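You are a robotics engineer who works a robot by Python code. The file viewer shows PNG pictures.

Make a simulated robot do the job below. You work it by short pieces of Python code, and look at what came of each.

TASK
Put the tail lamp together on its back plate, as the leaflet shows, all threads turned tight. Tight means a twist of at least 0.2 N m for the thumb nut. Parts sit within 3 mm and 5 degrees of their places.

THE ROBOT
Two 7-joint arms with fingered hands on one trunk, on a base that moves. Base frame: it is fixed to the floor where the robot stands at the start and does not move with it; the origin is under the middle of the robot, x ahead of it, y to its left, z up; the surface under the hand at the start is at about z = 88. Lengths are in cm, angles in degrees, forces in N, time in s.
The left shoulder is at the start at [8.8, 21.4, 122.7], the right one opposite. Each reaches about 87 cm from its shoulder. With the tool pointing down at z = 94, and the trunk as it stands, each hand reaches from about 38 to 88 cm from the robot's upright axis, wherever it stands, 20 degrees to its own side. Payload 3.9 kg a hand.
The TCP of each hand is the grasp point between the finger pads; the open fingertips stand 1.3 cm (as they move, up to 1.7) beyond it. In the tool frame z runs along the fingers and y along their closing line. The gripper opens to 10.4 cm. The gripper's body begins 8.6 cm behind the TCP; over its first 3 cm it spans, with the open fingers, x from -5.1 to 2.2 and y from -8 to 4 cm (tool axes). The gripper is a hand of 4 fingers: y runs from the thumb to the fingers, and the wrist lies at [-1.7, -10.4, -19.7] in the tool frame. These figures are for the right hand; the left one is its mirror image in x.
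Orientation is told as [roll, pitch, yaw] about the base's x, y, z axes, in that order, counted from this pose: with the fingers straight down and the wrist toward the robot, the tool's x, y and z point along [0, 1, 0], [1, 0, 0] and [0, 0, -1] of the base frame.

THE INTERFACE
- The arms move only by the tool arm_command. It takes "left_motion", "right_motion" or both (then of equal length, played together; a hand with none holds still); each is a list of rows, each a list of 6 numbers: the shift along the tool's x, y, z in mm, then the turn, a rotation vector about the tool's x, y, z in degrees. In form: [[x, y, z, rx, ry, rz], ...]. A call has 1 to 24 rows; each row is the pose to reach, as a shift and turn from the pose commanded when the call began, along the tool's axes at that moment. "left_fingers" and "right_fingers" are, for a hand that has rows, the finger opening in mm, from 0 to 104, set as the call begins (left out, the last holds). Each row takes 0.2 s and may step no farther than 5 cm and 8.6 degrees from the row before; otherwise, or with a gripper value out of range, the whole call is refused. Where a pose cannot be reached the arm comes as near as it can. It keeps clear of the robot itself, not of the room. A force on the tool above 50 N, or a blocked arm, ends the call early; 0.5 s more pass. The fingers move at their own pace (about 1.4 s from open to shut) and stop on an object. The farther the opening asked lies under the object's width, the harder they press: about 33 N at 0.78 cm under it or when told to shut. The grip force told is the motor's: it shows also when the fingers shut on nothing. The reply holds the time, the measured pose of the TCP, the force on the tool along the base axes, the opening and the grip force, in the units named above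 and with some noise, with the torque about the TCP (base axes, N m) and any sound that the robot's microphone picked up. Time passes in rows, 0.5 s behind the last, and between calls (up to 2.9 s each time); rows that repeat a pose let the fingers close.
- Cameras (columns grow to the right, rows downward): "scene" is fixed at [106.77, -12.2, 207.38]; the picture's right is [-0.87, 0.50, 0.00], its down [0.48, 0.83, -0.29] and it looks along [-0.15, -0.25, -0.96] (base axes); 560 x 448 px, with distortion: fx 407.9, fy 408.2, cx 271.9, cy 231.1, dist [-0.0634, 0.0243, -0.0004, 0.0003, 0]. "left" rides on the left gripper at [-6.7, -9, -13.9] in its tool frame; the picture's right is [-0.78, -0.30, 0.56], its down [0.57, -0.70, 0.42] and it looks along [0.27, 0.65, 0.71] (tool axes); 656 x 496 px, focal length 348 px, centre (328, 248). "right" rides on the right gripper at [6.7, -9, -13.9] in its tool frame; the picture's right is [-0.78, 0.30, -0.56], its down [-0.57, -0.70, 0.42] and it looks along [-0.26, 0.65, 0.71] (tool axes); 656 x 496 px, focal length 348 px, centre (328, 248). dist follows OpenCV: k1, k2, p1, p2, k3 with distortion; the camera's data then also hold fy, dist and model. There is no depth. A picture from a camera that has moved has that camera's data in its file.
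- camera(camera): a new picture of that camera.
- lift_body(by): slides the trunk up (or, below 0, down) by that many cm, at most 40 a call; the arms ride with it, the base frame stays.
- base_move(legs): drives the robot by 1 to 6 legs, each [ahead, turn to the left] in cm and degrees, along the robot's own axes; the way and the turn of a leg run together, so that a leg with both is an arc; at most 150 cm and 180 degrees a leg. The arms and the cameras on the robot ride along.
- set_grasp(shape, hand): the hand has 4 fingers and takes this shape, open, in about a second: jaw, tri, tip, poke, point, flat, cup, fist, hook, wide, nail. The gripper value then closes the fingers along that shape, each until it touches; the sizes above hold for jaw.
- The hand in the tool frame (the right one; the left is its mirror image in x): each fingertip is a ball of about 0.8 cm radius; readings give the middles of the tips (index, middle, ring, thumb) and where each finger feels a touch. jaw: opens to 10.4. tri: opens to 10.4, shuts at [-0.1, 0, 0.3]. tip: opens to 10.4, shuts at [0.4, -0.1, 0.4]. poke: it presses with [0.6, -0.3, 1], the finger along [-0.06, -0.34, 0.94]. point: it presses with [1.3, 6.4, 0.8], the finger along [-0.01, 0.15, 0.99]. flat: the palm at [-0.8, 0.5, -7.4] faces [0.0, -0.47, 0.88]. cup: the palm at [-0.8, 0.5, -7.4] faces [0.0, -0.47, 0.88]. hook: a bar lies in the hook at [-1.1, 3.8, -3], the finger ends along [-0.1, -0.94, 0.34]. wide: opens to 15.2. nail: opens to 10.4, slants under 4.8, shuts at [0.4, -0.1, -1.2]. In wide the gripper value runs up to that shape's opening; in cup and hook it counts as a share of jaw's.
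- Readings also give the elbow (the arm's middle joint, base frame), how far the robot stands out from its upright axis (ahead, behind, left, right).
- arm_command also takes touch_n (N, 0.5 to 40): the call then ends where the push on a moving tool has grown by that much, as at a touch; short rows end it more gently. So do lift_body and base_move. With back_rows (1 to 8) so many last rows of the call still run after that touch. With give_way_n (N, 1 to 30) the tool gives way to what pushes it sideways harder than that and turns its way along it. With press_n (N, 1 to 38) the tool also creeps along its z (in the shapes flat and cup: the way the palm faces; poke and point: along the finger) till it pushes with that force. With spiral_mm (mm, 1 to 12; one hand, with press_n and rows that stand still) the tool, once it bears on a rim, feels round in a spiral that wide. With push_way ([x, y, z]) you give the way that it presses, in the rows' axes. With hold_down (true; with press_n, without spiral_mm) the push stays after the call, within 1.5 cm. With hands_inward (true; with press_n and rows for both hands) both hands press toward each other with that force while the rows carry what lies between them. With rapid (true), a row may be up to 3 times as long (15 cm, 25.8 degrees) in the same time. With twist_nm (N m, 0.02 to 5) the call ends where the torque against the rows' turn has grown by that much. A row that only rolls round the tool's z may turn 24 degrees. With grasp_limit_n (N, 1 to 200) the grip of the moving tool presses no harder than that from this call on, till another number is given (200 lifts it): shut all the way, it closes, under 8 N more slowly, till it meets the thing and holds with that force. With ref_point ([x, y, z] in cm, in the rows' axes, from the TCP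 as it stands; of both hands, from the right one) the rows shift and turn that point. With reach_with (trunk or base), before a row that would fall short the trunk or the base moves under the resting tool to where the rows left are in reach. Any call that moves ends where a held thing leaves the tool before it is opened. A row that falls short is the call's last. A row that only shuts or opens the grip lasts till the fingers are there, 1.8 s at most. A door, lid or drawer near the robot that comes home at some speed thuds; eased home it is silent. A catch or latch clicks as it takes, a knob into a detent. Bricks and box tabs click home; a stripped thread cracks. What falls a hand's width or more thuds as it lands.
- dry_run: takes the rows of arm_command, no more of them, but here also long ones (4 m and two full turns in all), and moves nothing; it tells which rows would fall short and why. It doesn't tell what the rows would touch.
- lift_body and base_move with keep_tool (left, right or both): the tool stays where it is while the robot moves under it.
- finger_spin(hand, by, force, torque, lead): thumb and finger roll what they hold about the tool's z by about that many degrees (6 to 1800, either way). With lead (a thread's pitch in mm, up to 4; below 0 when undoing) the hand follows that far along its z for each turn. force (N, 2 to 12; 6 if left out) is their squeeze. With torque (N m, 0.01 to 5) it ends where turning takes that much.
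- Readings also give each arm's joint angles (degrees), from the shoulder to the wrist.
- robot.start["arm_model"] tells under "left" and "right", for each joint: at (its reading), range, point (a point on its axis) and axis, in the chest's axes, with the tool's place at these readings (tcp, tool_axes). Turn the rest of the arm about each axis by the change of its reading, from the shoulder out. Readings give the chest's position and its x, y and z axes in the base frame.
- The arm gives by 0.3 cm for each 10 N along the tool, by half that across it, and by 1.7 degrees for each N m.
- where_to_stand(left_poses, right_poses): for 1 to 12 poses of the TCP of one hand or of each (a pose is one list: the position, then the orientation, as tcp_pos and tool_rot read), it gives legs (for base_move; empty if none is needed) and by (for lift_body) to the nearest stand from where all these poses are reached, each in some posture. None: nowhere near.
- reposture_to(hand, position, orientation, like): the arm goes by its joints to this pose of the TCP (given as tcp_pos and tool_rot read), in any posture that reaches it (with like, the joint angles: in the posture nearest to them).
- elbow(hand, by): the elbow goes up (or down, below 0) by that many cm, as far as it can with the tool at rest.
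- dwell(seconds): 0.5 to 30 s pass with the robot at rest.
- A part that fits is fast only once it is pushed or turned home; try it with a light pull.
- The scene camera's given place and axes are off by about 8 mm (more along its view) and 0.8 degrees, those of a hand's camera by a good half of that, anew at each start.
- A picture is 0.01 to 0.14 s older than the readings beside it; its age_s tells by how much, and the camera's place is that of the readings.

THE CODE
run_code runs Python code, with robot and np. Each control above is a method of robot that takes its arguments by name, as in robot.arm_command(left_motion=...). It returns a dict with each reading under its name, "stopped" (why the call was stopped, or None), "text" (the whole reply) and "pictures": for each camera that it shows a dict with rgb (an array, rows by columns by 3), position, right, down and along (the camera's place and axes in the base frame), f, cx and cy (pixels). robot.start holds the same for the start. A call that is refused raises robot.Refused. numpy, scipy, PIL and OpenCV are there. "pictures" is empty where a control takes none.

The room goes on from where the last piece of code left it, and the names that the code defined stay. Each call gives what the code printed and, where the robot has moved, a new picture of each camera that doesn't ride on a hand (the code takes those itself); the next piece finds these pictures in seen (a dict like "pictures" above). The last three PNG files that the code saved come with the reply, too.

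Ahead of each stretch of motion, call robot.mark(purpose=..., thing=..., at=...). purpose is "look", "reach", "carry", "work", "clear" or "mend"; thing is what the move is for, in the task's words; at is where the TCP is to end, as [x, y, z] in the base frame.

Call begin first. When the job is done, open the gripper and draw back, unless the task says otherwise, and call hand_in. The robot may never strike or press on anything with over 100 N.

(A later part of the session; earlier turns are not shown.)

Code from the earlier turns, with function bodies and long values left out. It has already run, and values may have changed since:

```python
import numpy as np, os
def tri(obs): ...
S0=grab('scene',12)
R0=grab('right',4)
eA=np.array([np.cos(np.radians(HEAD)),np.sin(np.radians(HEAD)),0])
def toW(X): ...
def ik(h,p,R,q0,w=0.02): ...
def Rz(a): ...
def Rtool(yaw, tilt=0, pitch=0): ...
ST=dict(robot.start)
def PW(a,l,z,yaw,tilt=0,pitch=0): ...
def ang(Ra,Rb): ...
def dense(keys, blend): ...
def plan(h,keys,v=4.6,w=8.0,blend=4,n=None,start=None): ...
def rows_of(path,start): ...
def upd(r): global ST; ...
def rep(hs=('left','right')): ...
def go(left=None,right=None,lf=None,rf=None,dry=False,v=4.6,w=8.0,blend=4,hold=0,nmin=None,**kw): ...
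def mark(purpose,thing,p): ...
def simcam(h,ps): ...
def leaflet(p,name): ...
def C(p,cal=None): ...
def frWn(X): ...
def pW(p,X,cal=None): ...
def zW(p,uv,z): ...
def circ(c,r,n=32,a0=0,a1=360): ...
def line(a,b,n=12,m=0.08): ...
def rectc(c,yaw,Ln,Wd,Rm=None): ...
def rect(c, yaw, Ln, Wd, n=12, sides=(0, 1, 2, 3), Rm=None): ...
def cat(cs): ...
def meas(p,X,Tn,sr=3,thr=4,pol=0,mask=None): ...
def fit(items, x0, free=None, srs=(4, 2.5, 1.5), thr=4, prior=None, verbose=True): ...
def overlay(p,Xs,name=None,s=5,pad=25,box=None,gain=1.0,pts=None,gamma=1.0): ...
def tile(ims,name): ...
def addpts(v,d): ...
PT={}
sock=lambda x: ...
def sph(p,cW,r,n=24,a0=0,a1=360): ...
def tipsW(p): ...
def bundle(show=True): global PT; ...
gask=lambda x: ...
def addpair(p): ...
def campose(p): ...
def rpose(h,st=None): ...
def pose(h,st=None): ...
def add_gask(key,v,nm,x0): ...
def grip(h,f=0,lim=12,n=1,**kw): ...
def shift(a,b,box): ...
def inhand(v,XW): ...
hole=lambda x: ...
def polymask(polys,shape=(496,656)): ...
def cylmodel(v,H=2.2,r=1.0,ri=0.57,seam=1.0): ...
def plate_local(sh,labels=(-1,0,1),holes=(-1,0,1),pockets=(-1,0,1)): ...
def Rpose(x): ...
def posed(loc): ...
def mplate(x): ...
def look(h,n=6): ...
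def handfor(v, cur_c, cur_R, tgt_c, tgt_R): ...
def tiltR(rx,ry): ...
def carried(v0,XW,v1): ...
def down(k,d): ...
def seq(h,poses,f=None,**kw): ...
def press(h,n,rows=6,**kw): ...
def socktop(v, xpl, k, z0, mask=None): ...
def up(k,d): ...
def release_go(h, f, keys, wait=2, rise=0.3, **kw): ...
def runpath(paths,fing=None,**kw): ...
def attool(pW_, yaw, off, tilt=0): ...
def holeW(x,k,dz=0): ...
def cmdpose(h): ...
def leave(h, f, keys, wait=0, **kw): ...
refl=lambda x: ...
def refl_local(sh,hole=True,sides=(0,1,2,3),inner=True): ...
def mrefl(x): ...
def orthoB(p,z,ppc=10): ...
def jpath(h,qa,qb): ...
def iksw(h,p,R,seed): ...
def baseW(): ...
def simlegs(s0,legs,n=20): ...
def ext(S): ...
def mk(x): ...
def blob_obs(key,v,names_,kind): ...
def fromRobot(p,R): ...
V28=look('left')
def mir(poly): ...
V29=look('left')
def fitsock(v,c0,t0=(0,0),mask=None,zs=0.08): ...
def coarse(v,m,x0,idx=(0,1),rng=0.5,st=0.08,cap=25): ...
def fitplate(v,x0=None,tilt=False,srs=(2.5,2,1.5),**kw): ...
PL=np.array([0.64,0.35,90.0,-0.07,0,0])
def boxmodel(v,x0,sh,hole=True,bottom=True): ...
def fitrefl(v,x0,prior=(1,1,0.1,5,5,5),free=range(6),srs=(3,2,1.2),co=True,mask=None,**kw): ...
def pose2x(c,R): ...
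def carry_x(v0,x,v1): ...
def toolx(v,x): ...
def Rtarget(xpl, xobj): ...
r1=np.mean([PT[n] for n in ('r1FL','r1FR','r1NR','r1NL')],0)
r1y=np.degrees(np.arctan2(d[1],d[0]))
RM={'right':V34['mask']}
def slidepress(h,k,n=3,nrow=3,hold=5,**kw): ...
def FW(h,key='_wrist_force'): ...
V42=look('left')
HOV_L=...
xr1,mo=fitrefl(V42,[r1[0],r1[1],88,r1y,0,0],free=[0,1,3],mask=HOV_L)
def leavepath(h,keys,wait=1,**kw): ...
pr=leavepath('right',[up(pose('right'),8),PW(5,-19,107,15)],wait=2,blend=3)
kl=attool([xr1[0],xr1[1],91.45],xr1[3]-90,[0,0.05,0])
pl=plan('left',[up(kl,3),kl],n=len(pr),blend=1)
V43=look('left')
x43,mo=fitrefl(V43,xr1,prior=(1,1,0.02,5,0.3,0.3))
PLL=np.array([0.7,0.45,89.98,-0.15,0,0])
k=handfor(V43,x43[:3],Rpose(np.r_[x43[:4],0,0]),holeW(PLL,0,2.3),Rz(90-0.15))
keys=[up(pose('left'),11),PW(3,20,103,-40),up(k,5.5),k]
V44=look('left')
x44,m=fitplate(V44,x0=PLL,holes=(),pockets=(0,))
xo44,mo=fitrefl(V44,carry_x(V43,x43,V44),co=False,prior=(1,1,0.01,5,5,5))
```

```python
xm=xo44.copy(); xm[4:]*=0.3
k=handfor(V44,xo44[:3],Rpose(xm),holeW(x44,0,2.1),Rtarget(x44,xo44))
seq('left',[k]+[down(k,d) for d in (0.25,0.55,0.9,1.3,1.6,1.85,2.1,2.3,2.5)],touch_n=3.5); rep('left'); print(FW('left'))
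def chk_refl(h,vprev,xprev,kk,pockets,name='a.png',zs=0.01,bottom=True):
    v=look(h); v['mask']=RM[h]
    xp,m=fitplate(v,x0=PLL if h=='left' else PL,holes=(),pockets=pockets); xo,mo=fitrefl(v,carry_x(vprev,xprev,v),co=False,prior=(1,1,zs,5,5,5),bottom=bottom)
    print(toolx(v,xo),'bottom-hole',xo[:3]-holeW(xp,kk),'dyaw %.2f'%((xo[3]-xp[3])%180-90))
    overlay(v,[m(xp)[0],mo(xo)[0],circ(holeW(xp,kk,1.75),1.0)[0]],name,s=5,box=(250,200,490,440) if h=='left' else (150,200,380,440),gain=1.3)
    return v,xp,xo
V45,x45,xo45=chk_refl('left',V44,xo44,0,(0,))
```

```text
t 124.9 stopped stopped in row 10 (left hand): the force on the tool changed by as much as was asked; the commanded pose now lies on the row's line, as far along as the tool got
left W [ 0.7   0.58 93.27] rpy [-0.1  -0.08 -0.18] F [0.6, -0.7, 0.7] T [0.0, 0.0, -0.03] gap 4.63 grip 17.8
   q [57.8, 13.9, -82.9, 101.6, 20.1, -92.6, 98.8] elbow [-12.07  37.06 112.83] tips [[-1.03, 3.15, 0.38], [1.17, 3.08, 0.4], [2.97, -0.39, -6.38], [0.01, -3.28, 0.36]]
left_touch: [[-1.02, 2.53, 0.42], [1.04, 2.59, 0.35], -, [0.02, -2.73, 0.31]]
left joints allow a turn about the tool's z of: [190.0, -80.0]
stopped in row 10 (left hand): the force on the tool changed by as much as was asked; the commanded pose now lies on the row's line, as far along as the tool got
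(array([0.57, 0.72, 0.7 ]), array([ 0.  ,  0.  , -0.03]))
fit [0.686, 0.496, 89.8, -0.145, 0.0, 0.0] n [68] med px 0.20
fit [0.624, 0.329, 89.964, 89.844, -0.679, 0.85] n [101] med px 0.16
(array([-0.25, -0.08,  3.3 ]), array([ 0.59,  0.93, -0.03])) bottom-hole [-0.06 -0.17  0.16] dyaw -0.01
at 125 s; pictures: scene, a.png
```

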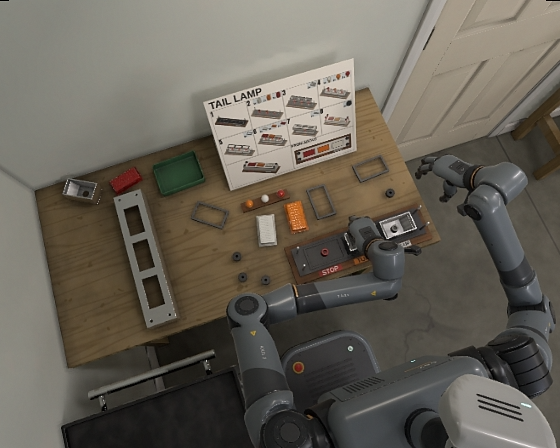

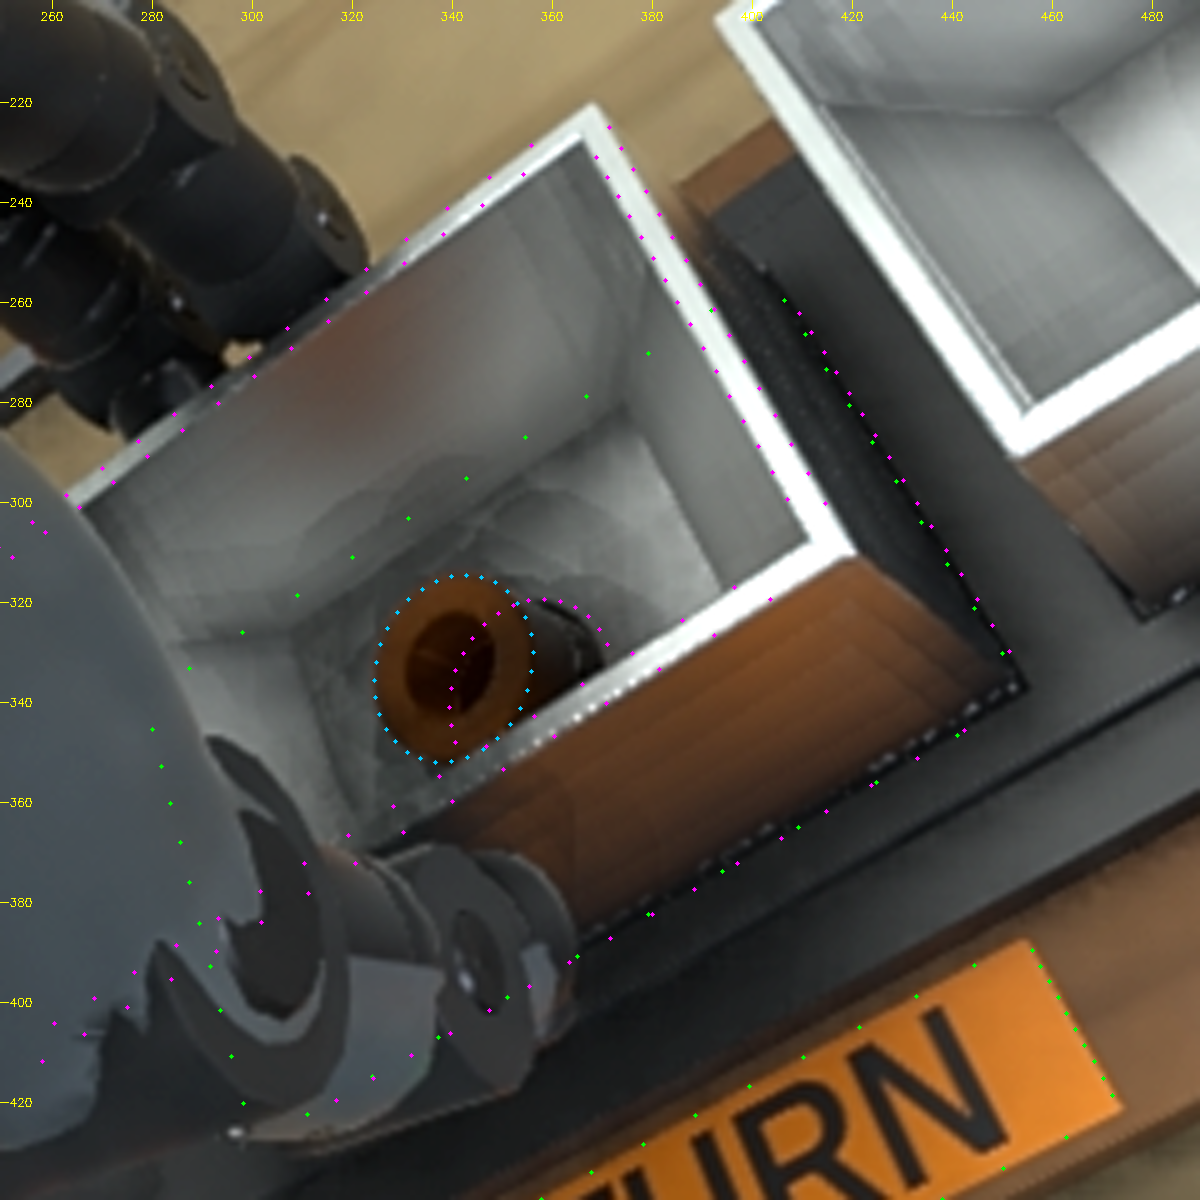

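```python
mark('work','reflector',down(pose('left'),0.05))
press('left',7,3); rep('left'); print(FW('left'))
V46,x46,xo46=chk_refl('left',V45,xo45,0,(0,),zs=0.3,bottom=False)
# height against the seated neighbour, both in this picture
xn,mn=fitrefl(V46,np.r_[holeW(x46,-1),89.85,0,0],co=False,prior=(.05,.05,1,1,.3,.3),bottom=False,hole=False,mask=RM['left']); print(xn[:3]-holeW(x46,-1))
xn,mn=fitrefl(V46,np.r_[holeW(x46,0),89.85,0,0],co=False,prior=(.05,.05,1,1,3,3),bottom=False,hole=False); print(xn[:3]-holeW(x46,0))
```

```text
t 125.7 stopped None
left W [ 0.71  0.58 93.23] rpy [-0.17 -0.21 -0.17] F [1.9, 0.2, 5.8] T [0.02, 0.02, 0.03] gap 4.63 grip 18.2
   q [57.7, 13.8, -82.9, 101.5, 19.9, -92.5, 98.8] elbow [-12.18  37.05 112.63] tips [[-1.03, 3.15, 0.38], [1.17, 3.08, 0.4], [2.97, -0.39, -6.38], [0.01, -3.28, 0.36]]
left_mean force: [0.94, 0.32, 3.31]
left_touch: [[-0.98, 2.68, 0.46], [1.06, 2.57, 0.41], -, [-0.05, -2.79, 0.25]]
right_mean force: [-0.22, 0.18, -0.03]
left joints allow a turn about the tool's z of: [190.0, -40.0]
(array([-0.49,  0.86,  3.31]), array([-0.02,  0.02,  0.03]))
fit [0.693, 0.498, 89.791, -0.138, 0.0, 0.0] n [68] med px 0.19
fit [0.742, 0.469, 89.883, 90.083, 0.627, 0.307] n [78] med px 0.17
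(array([-0.1 ,  0.02,  3.34]), array([-0.8 ,  0.51, -0.25])) bottom-hole [ 0.05 -0.03  0.09] dyaw 0.22
fit [0.846, -10.457, 89.674, 90.015, 0.197, -0.839] n [102] med px 0.35
[ 0.18  0.05 -0.12]
fit [0.684, 0.479, 89.934, 90.163, 0.829, 0.648] n [70] med px 0.19
[-0.01 -0.02  0.14]
at 126 s; pictures: scene, a.png
```

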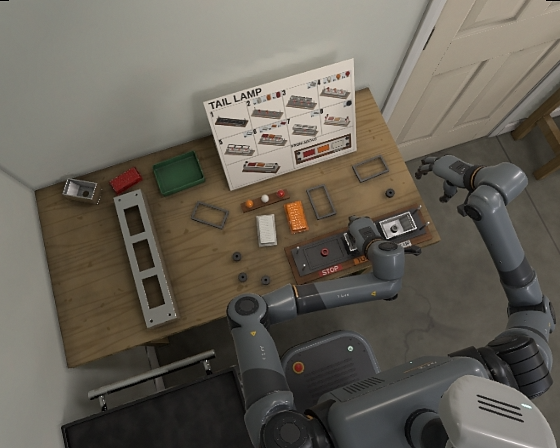

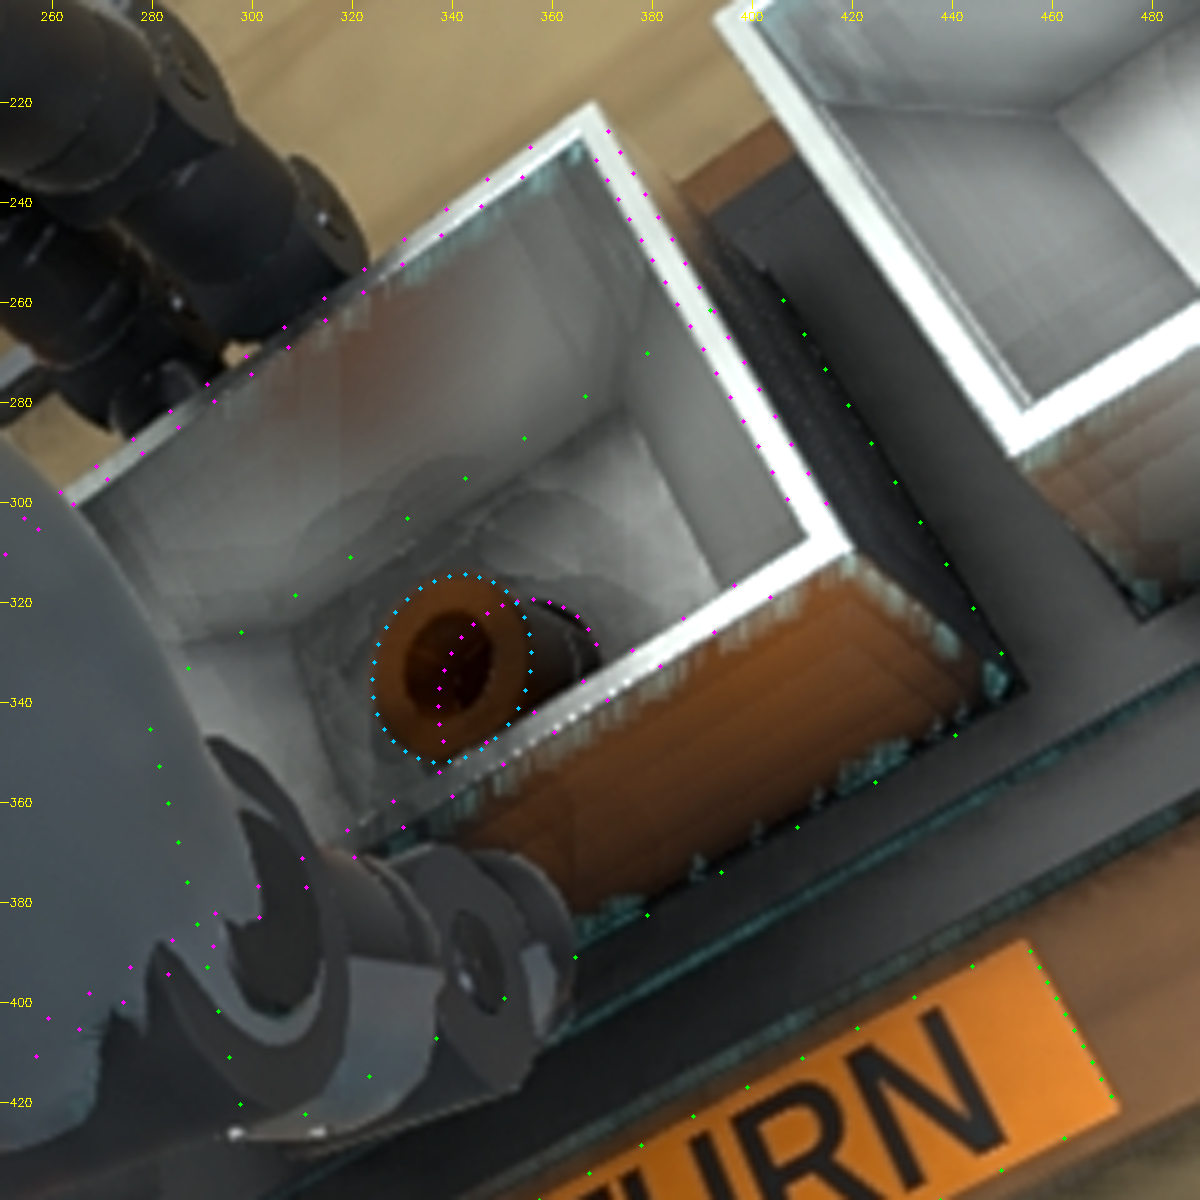

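```python
xr3,mo=fitrefl(V28,[42.9,75.0,88,60,0,0],free=[0,1,3],mask=HOV_L,hole=False); a=overlay(V28,[mo(xr3)[0]],s=4,box=(230,140,400,290),gain=1.5)
xr3b,mo=fitrefl(V29,xr3,free=[0,1,3],mask=HOV_L,hole=False); b_=overlay(V29,[mo(xr3b)[0]],s=4,box=(230,100,400,290),gain=1.5)
tile([a,b_],'a.png')
print('table back edge',[zW(V28,u,87.9) for u in [(330,162),(450,106),(620,22)]])
print('wall corner line',[zW(V28,u,87.9) for u in [(450,97),(620,12)]])
print('corner',toW(tri([(C(R0),(483,146)),(C(S0),(37,191))])[0]))
for tl in (15,22,28):
    p=Rz(0)@(np.array([xr3[0],xr3[1],91.5])-[-24,15,127.7]); q,ep,er,mg=ik('left',p,Rtool(xr3[3]-90,tl),np.array([43,59,-16,44,77,-57,-62.]))
    print(tl,q.round(0),ep,mg)
```

```text
fit [42.765, 74.754, 88.0, 60.869, 0.0, 0.0] n [80] med px 0.24
fit [43.039, 75.021, 88.0, 60.571, 0.0, 0.0] n [102] med px 0.24
table back edge [array([49.64, 73.89, 87.9 ]), array([49.22, 62.95, 87.9 ]), array([49.2 , 52.34, 87.9 ])]
wall corner line [array([50.16, 62.76, 87.9 ]), array([50.05, 52.02, 87.9 ])]
corner [48.8  88.88 89.9 ]
15 [ 49.  51. -22.  27.  83. -52. -69.] 0.0028594921205895457 24.73704284695742
22 [ 35.  51. -11.  48.  67. -49. -59.] 4.10728208242207e-05 45.5845763511971
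28 [ 29.  52. -13.  56.  62. -43. -53.] 1.0188120143083162e-05 54.299333739199085
at 126 s; pictures: a.png
```

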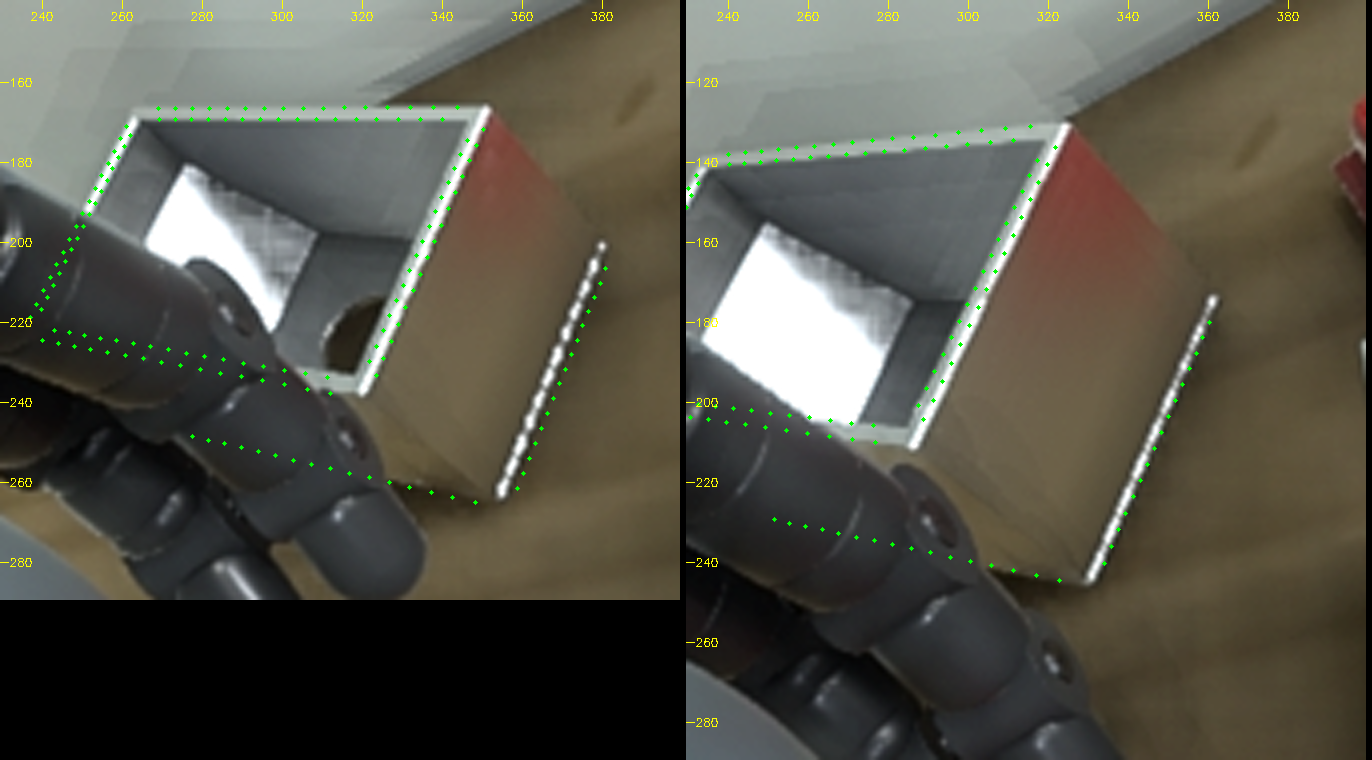

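```python
xr3=np.array([42.9,74.9,88,60.7,0,0])
def gripR3(x,z,back=0.7): 
    ax=Rz(x[3])@[1,0,0]; c=x[:3]-ax*back
    return attool([c[0],c[1],z],x[3]-90,[0,0.05,0],20)
kh=gripR3(xr3,99.0); kh=(kh[0]-eA*1.0,kh[1])
kp=(kh[0]-eA*24+[0,0,3],kh[1])
keys=[up(pose('left'),9),PW(8,35,104,-12,8),kp]
go(left=keys,dry=True)
mark('reach','reflector',gripR3(xr3,91.4))
runpath({'left':leavepath('left',keys,wait=2,blend=5)},{'left':68}); rep('left')
b=baseW(); upd(robot.base_move(legs=[[float(-24.3-b[0]),-float(b[2])]])); rep(); print(baseW())
V47=look('left')
xq,mo=fitrefl(V47,xr3,free=[0,1,3],mask=HOV_L)
overlay(V47,[mo(xq)[0]],'a.png',s=2,box=(0,0,656,496),gain=1.3);
```

```text
20 rows: every row is in reach
left fingertips at the last pose, as now bent (base frame): [[137.1, -58.9, 100.9], [138.7, -60.2, 101.6], [140.5, -57.2, 108.6], [142.0, -54.6, 101.3]]
t 130.6 stopped None
left W [ 17.48  74.21 102.  ] rpy [ 19.62  -0.08 -29.1 ] F [0.6, -0.5, 0.8] T [0.02, 0.0, 0.01] gap 6.69 grip 0.0
   q [39.5, 85.1, -47.8, 74.4, 100.1, -39.1, -41.8] elbow [-27.07  64.48 127.46] tips [[-1.09, 4.15, 0.39], [1.14, 4.09, 0.44], [3.01, -0.74, -5.41], [-0.09, -4.28, 0.26]]
left joints allow a turn about the tool's z of: [40.0, -10.0]
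t 132.8 stopped None
left W [ 37.8   74.1  102.16] rpy [ 19.74  -0.17 -29.16] F [-0.3, -0.3, 0.0] T [-0.03, 0.03, 0.01] gap 6.69 grip 0.1
   q [39.5, 85.2, -47.8, 74.5, 100.0, -39.1, -41.7] elbow [ -6.7   64.57 127.68] tips [[-1.09, 4.15, 0.39], [1.14, 4.09, 0.44], [3.01, -0.74, -5.41], [-0.09, -4.28, 0.26]]
right W [ 25.42 -18.68 106.91] rpy [ 0.26  0.4  14.88] F [-0.4, 0.2, 0.0] T [-0.02, -0.02, 0.01] gap 6.91 grip 0.0
   q [3.6, 43.1, 9.8, 128.5, 49.4, -90.0, 8.4] elbow [-12.98 -27.27 107.31] tips [[1.18, 4.03, 0.4], [-1.09, 4.14, 0.37], [-3.02, -0.73, -5.48], [0.04, -4.31, 0.25]]
[-24.84  15.09   0.03]
fit [43.115, 74.705, 88.0, 60.691, 0.0, 0.0] n [173] med px 0.25
at 133 s; pictures: scene, a.png
```

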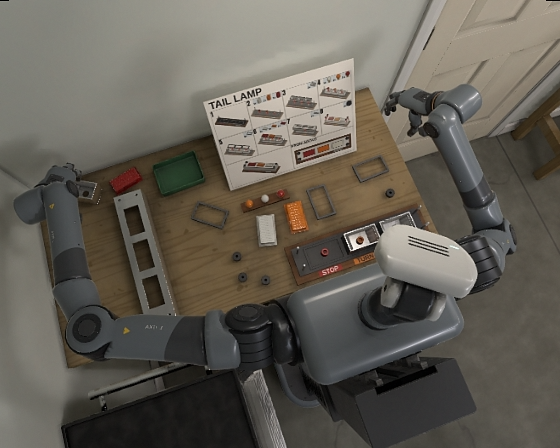

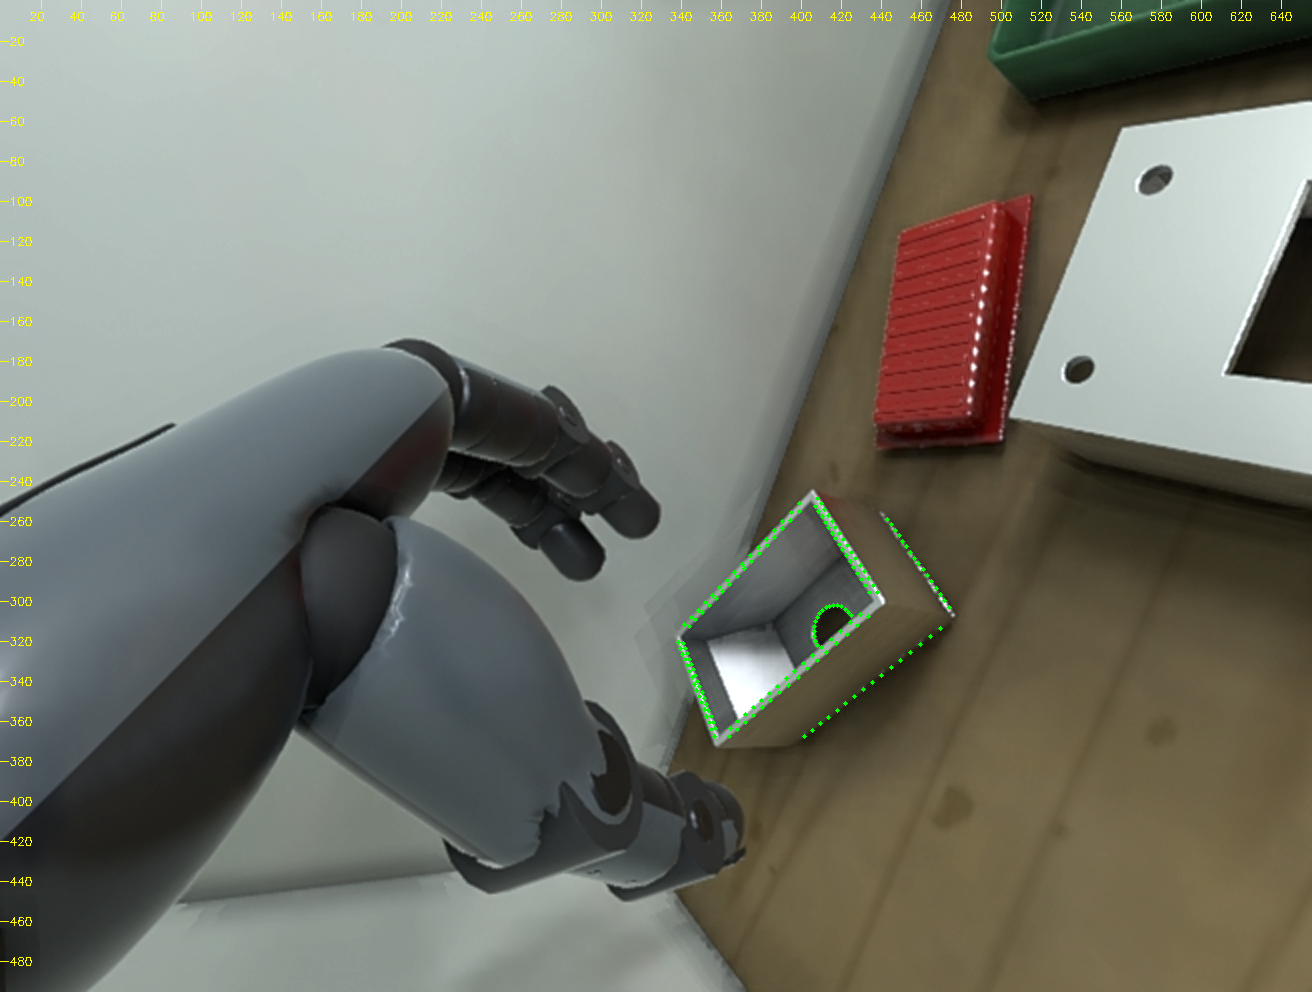

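```python
kg=gripR3([xq[0]-0.05,xq[1]+0.03,88,xq[3]] and np.array([xq[0]-0.05,xq[1]+0.03,88,xq[3]]),91.25)
keys=[up(kg,5.5),kg]
r=go(left=keys,dry=True)
mark('reach','reflector',kg)
go(left=keys,v=3,blend=1.5,lf=70); rep('left')
V48=look('left'); xq2,mo=fitrefl(V48,xq,free=[0,1,3]); print(toolx(V48,xq2))
if ST['stopped'] is None and abs(toolx(V48,xq2)[0][1])<0.5:
    grip('left',0,18); rep('left')
V49=look('left'); x49,mo=fitrefl(V49,np.r_[xq2[:2],87.92,xq2[3:]],prior=(1,1,0.02,5,0.3,0.3)); print(toolx(V49,x49))
overlay(V49,[mo(x49)[0]],'a.png',s=5,box=(250,200,490,440),gain=1.3);
```

```text
5 rows: every row is in reach
left fingertips at the last pose, as now bent (base frame): [[131.6, -84.5, 90.4], [133.2, -85.7, 91.1], [136.2, -81.9, 97.3], [137.8, -78.6, 90.9]]
t 134.6 stopped None
left W [42.74 74.13 91.24] rpy [ 19.99  -0.03 -29.17] F [0.4, 1.0, 0.3] T [-0.01, 0.0, -0.01] gap 6.87 grip 0.1
   q [45.5, 60.5, -46.6, 43.3, 97.9, -38.6, -58.9] elbow [  0.91  58.85 120.17] tips [[-1.11, 4.28, 0.37], [1.13, 4.3, 0.39], [3.01, -0.74, -5.41], [0.06, -4.43, 0.34]]
left joints allow a turn about the tool's z of: [0.0, 0.0]
fit [43.211, 75.002, 88.0, 61.28, 0.0, 0.0] n [87] med px 0.39
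(array([-0.17, -0.02,  3.38]), array([19.59,  0.03, -0.48]))
t 135.9 stopped None
left W [42.74 74.15 91.21] rpy [ 20.    -0.03 -29.18] F [-0.4, 1.0, 0.6] T [-0.02, -0.03, -0.02] gap 4.84 grip 18.2
   q [45.5, 60.5, -46.5, 43.2, 97.9, -38.6, -59.1] elbow [  1.14  58.82 120.25] tips [[-0.92, 3.22, 0.43], [1.11, 3.19, 0.43], [3.03, -0.73, -5.63], [0.07, -3.24, 0.32]]
left_mean force: [0.07, -0.08, 0.09]
left_touch: [[-1.0, 2.71, 0.39], [1.08, 2.69, 0.47], -, [-0.02, -2.67, 0.27]]
right_mean force: [0.12, -0.05, -0.14]
left joints allow a turn about the tool's z of: [0.0, 0.0]
fit [43.182, 74.978, 88.144, 61.629, 1.2, 0.021] n [79] med px 0.20
(array([-0.17, -0.02,  3.2 ]), array([18.62,  0.63, -0.85]))
at 136 s; pictures: scene, a.png
```

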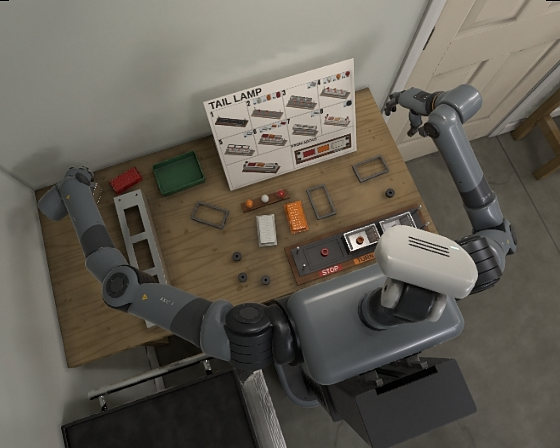

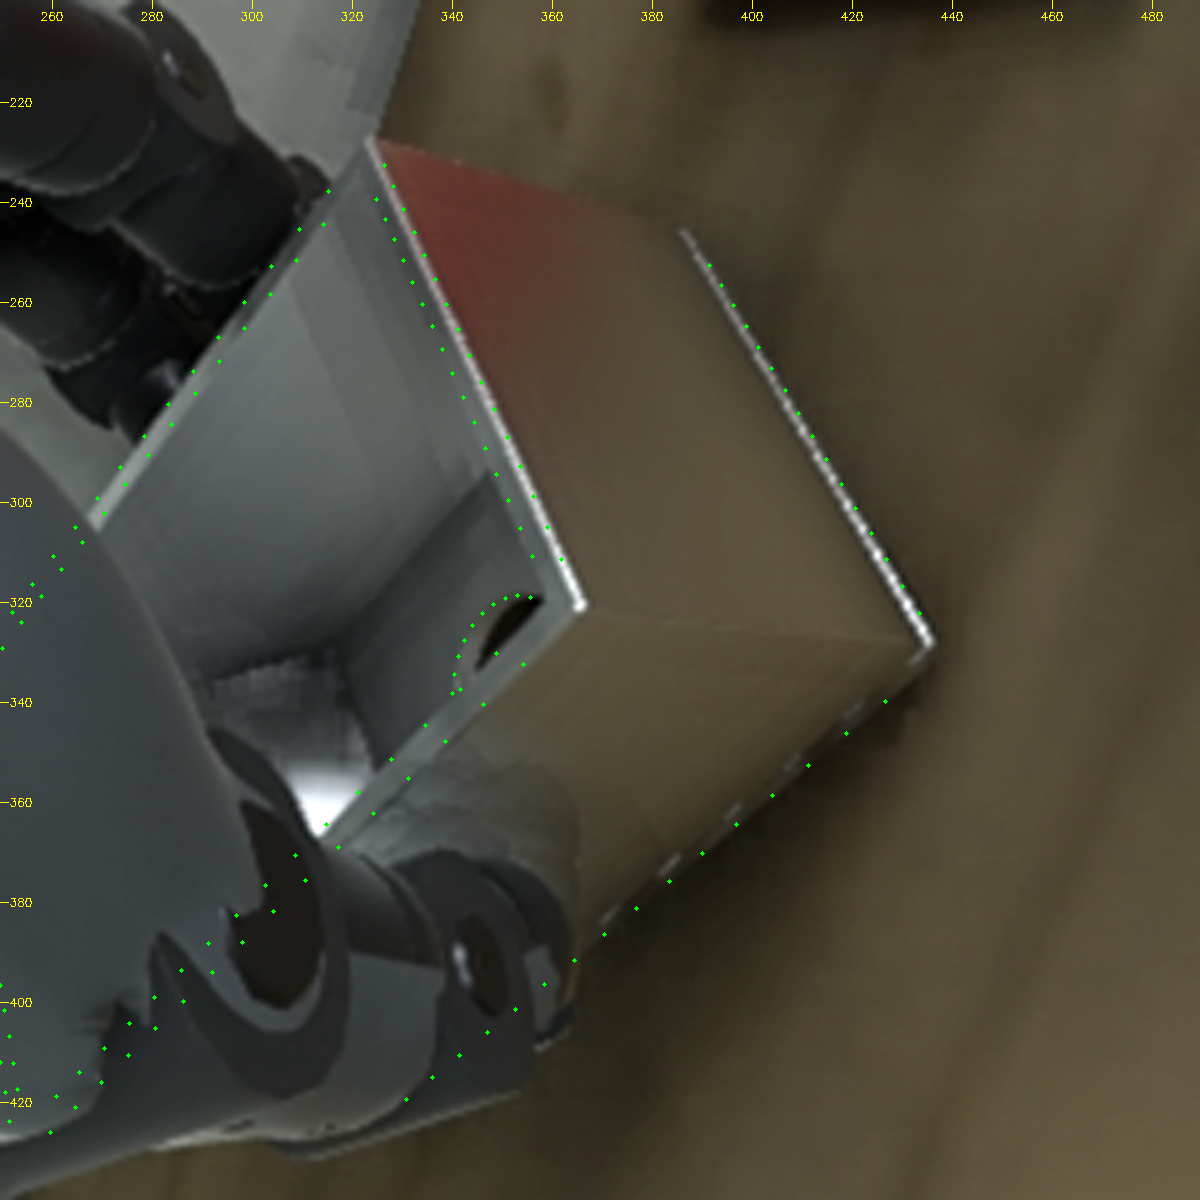

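```python
ims=[]
for z in (87.8,87.95,88.1):
    x_,mo=fitrefl(V49,np.r_[43.1,74.9,z,60.7,0,0],free=[0,1,3],srs=(4,3,2,1.2)); print(toolx(V49,x_))
    ims.append(overlay(V49,[mo(x_)[0]],s=3,box=(255,215,450,410),gain=1.5))
tile(ims,'a.png')
for v in (V47,V48,V49):
    bh=lambda x: circ(x[:3],x[3],24)
    a=fit([(v,bh)],[*PT['bzFL'],0.385],free=[0,1],srs=(8,5,3,1.5),verbose=False); b_=fit([(v,bh)],[*PT['bzFR'],0.385],free=[0,1],srs=(8,5,3,1.5),verbose=False); print(a,b_,np.linalg.norm(a-b_))
```

```text
fit [43.505, 74.959, 87.8, 61.081, 0.0, 0.0] n [72] med px 0.41
(array([-0.15,  0.27,  3.57]), array([19.6 ,  0.03, -0.28]))
fit [43.38, 74.935, 87.95, 61.109, 0.0, 0.0] n [85] med px 0.21
(array([-0.18,  0.18,  3.4 ]), array([19.6 ,  0.03, -0.31]))
fit [43.196, 74.931, 88.1, 61.579, 0.0, 0.0] n [86] med px 0.33
(array([-0.22,  0.02,  3.23]), array([19.6 ,  0.03, -0.81]))
[34.84 63.56 93.42  0.39] [34.88 58.36 93.42  0.39] 5.200640064887274
[34.93 63.82 93.42  0.39] [34.87 58.52 93.42  0.39] 5.301033942748884
[34.95 63.8  93.42  0.39] [34.87 58.52 93.42  0.39] 5.281860097137541
at 136 s; pictures: a.png
```

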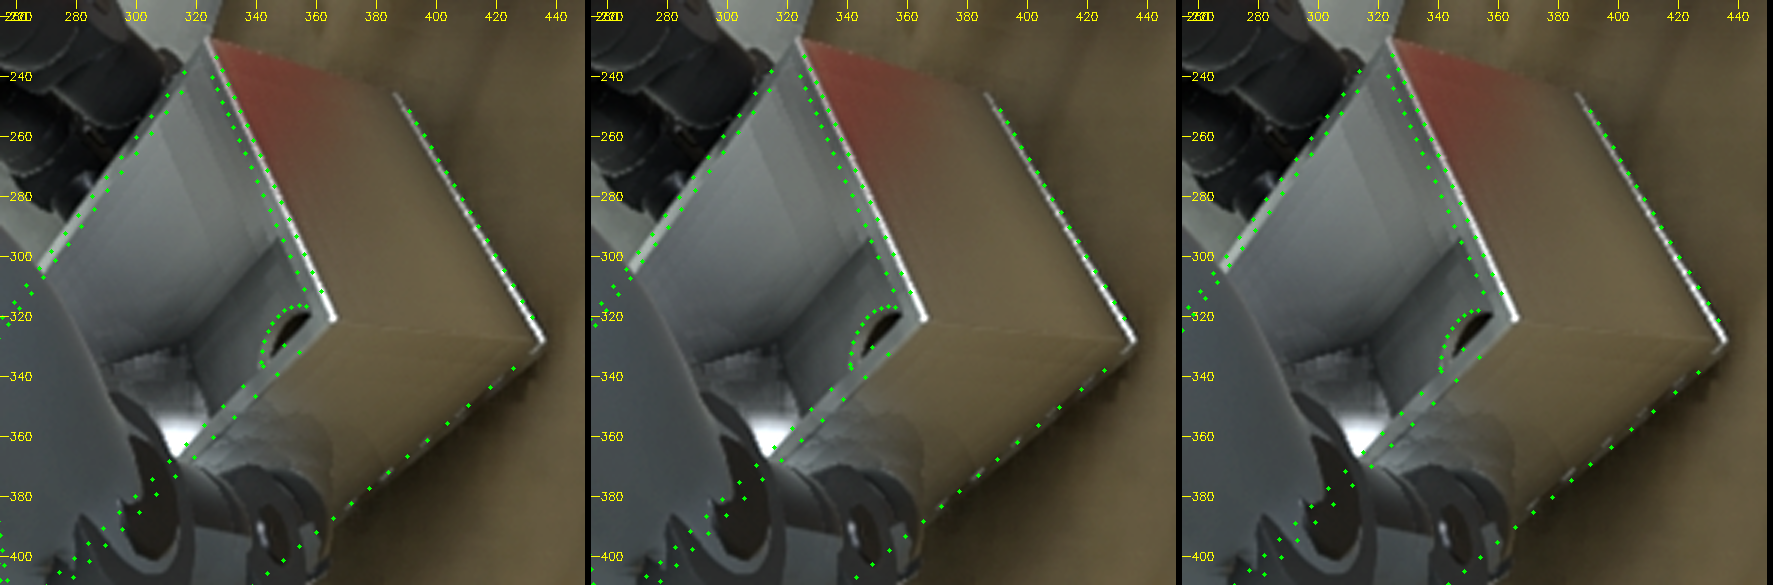

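```python
x49,mo=fitrefl(V49,np.r_[43.33,74.94,88.0,61.0,0,0],free=[0,1,3],hole=False,co=False); print(toolx(V49,x49))
k=handfor(V49,x49[:3],Rpose(x49),holeW(PLL,1,2.3),Rz(90-0.15))
b=baseW(); back=b[0]+45
kp=(k[0]+eA*back+[0,0,7],k[1])
p0=pose('left'); keys=[(p0[0]+[0,0,10]-eA*1.5,p0[1]),PW(25,48,104,-15,20),kp]
go(left=keys,dry=True)
mark('carry','reflector',down(k,2.3))
go(left=keys,blend=5); rep('left')
upd(robot.base_move(legs=[[float(-back),-float(b[2])]])); print(baseW())
go(left=[up(k,3),k],dry=True)
go(left=[up(k,3),k],blend=1.5,v=3); rep('left')
RM['left2']=polymask([[(440,335),(365,385),(350,425),(250,440),(0,496),(0,240),(200,168),(235,185),(290,200),(325,222),(390,240)]])
def chk_refl(h,vprev,xprev,kk,pockets,name='a.png',zs=0.01,bottom=True,hole=True,mk=None,box=None):
    v=look(h); v['mask']=RM[mk or h]
    xp,m=fitplate(v,x0=PLL if h=='left' else PL,holes=(),pockets=pockets); xo,mo=fitrefl(v,carry_x(vprev,xprev,v),co=False,prior=(1,1,zs,5,5,5),bottom=bottom,hole=hole)
    print(toolx(v,xo),'bottom-hole',xo[:3]-holeW(xp,kk),'dyaw %.2f'%((xo[3]-xp[3])%180-90))
    overlay(v,[m(xp)[0],mo(xo)[0],circ(holeW(xp,kk,1.75),1.0)[0]],name,s=5,box=box or ((250,200,490,440) if h=='left' else (150,200,380,440)),gain=1.3)
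    return v,xp,xo
V50,x50,xo50=chk_refl('left',V49,x49,1,(1,),hole=False,mk='left2',box=(240,120,656,496))
```

```text
fit [43.331, 74.935, 88.0, 61.337, 0.0, 0.0] n [74] med px 0.20
(array([-0.18,  0.13,  3.34]), array([19.6 ,  0.03, -0.55]))
19 rows: every row is in reach
left fingertips at the last pose, as now bent (base frame): [[75.2, -51.2, 101.7], [77.1, -51.6, 102.5], [77.6, -47.7, 108.8], [77.4, -45.0, 102.2]]
t 140.2 stopped None
left W [ 20.63  10.52 102.47] rpy [20.1   0.19 -0.96] F [0.5, 1.0, -0.6] T [0.01, 0.02, 0.0] gap 4.63 grip 18.1
   q [64.7, 22.6, -77.6, 115.6, 30.7, -115.1, 86.7] elbow [ 10.28  40.38 117.79] tips [[-0.99, 3.14, 0.39], [1.12, 3.07, 0.42], [3.07, -0.52, -6.49], [0.07, -3.24, 0.32]]
left_touch: [[-1.02, 2.72, 0.38], [1.14, 2.6, 0.42], -, [0.0, -2.74, 0.27]]
left joints allow a turn about the tool's z of: [230.0, -80.0]
[-44.76  15.04  -0.07]
3 rows: every row is in reach
left fingertips at the last pose, as now bent (base frame): [[78.8, -31.2, 94.9], [80.8, -31.5, 95.6], [81.0, -27.9, 102.6], [81.0, -25.1, 95.3]]
t 143.5 stopped None
left W [ 0.44 10.54 95.53] rpy [20.04  0.07 -0.64] F [-0.1, 0.1, -1.7] T [0.02, 0.03, 0.02] gap 4.63 grip 17.7
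   q [66.2, 22.9, -88.7, 111.4, 30.4, -106.3, 94.6] elbow [ -9.49  40.34 118.4 ] tips [[-0.99, 3.14, 0.39], [1.12, 3.07, 0.42], [3.07, -0.52, -6.49], [0.07, -3.24, 0.32]]
left_touch: [[-1.09, 2.68, 0.34], [1.06, 2.64, 0.38], -, [0.0, -2.74, 0.24]]
left joints allow a turn about the tool's z of: [250.0, -70.0]
fit [0.593, 0.468, 89.944, -0.123, 0.0, 0.0] n [77] med px 0.20
fit [0.406, 11.366, 92.414, 89.785, -0.831, 0.343] n [80] med px 0.20
(array([-0.29, -0.04,  3.22]), array([20.41,  0.26, -0.46])) bottom-hole [-0.21 -0.1   2.47] dyaw -0.09
at 143 s; pictures: scene, a.png
```

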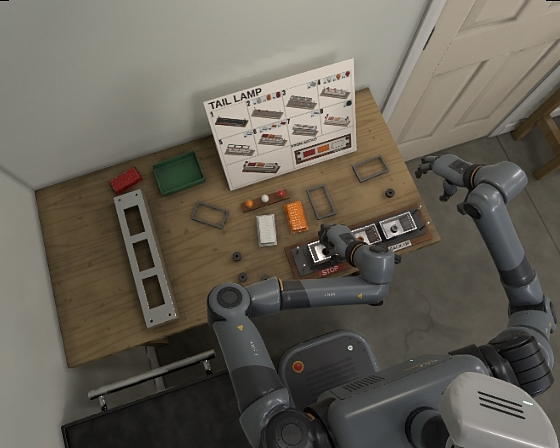

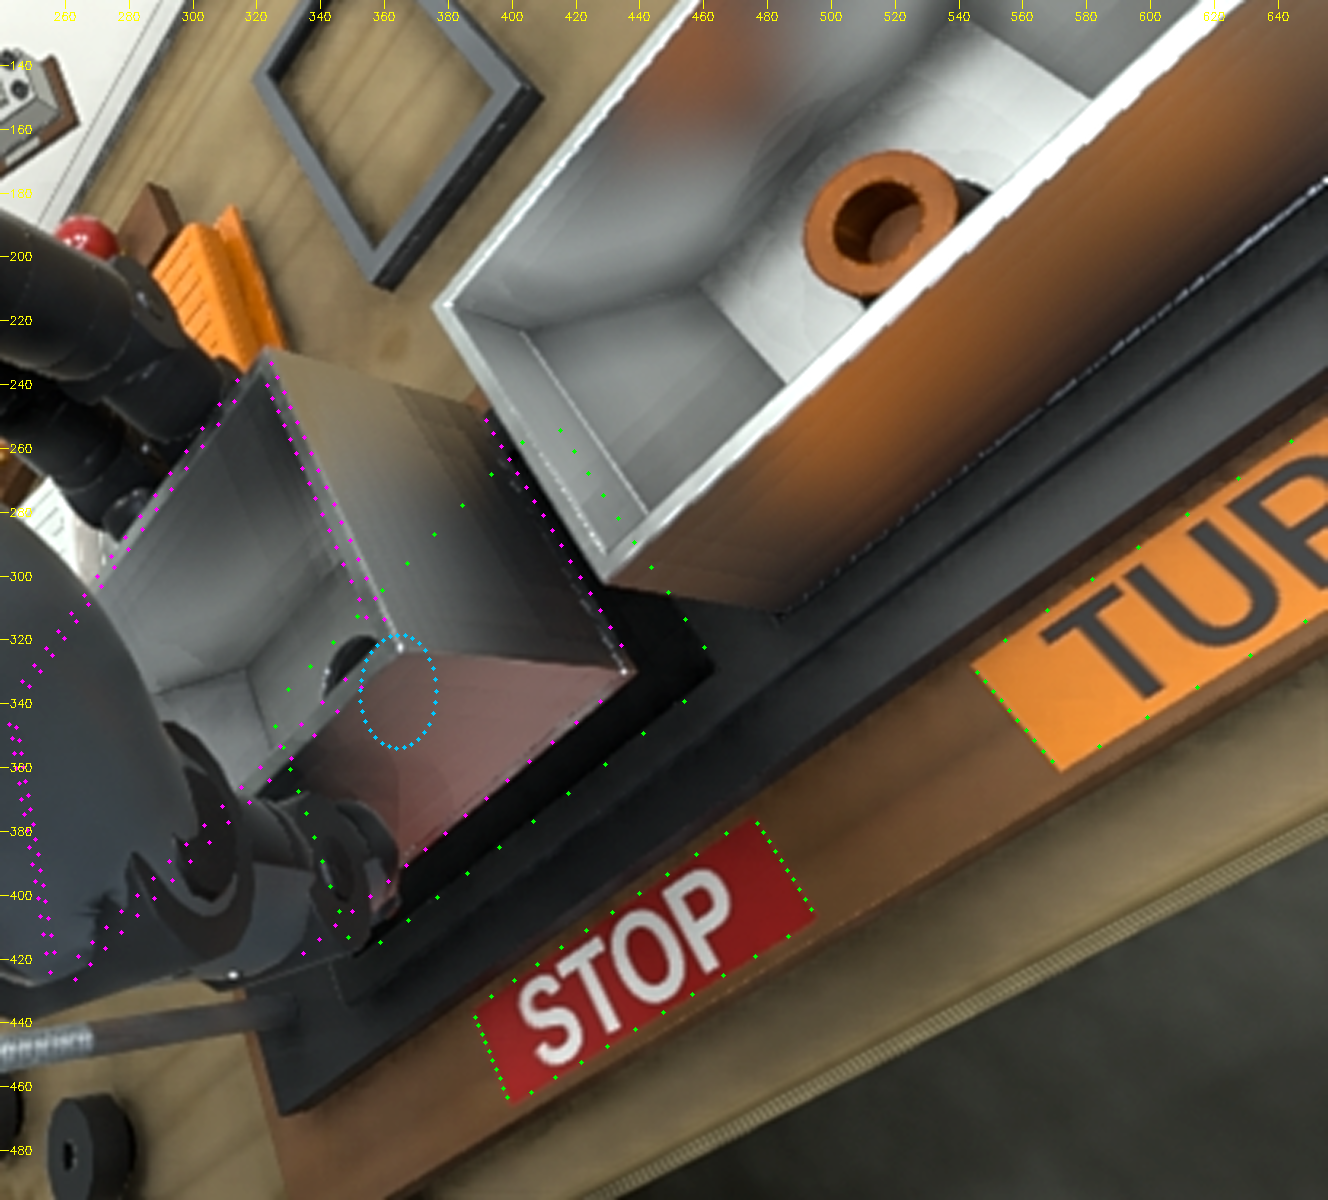

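```python
xm=xo50.copy(); xm[4:]*=0.3
k=handfor(V50,xo50[:3],Rpose(xm),holeW(x50,1,2.1)+[-0.03,-0.03,0],Rtarget(x50,xo50))
seq('left',[k]+[down(k,d) for d in (0.25,0.55,0.9,1.3,1.6,1.85,2.1,2.3,2.5)],touch_n=3.5); rep('left'); print(FW('left'))
V51,x51,xo51=chk_refl('left',V50,xo50,1,(1,),hole=False,mk='left2',box=(270,190,520,440))
```

```text
t 145.6 stopped stopped in row 8 (left hand): the force on the tool changed by as much as was asked; the commanded pose now lies on the row's line, as far along as the tool got
left W [ 0.57 10.47 93.56] rpy [19.97  0.14 -0.49] F [0.0, -0.5, -0.1] T [0.02, -0.02, 0.03] gap 4.61 grip 17.9
   q [65.9, 22.2, -90.9, 109.4, 29.7, -104.0, 95.7] elbow [ -9.53  39.99 117.33] tips [[-0.99, 3.14, 0.39], [1.2, 3.11, 0.35], [3.07, -0.52, -6.49], [0.1, -3.39, 0.32]]
left_touch: [[-0.96, 2.63, 0.39], [1.05, 2.63, 0.37], -, [0.2, -2.73, 0.26]]
left joints allow a turn about the tool's z of: [220.0, -80.0]
stopped in row 8 (left hand): the force on the tool changed by as much as was asked; the commanded pose now lies on the row's line, as far along as the tool got
(array([ 0.49,  0.09, -0.1 ]), array([0.02, 0.02, 0.03]))
fit [0.639, 0.474, 89.935, 0.05, 0.0, 0.0] n [68] med px 0.09
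fit [0.576, 11.265, 90.418, 90.191, -1.274, 0.282] n [67] med px 0.42
(array([-0.33,  0.  ,  3.22]), array([20.76,  0.13, -0.73])) bottom-hole [-0.05 -0.21  0.48] dyaw 0.14
at 146 s; pictures: scene, a.png
```

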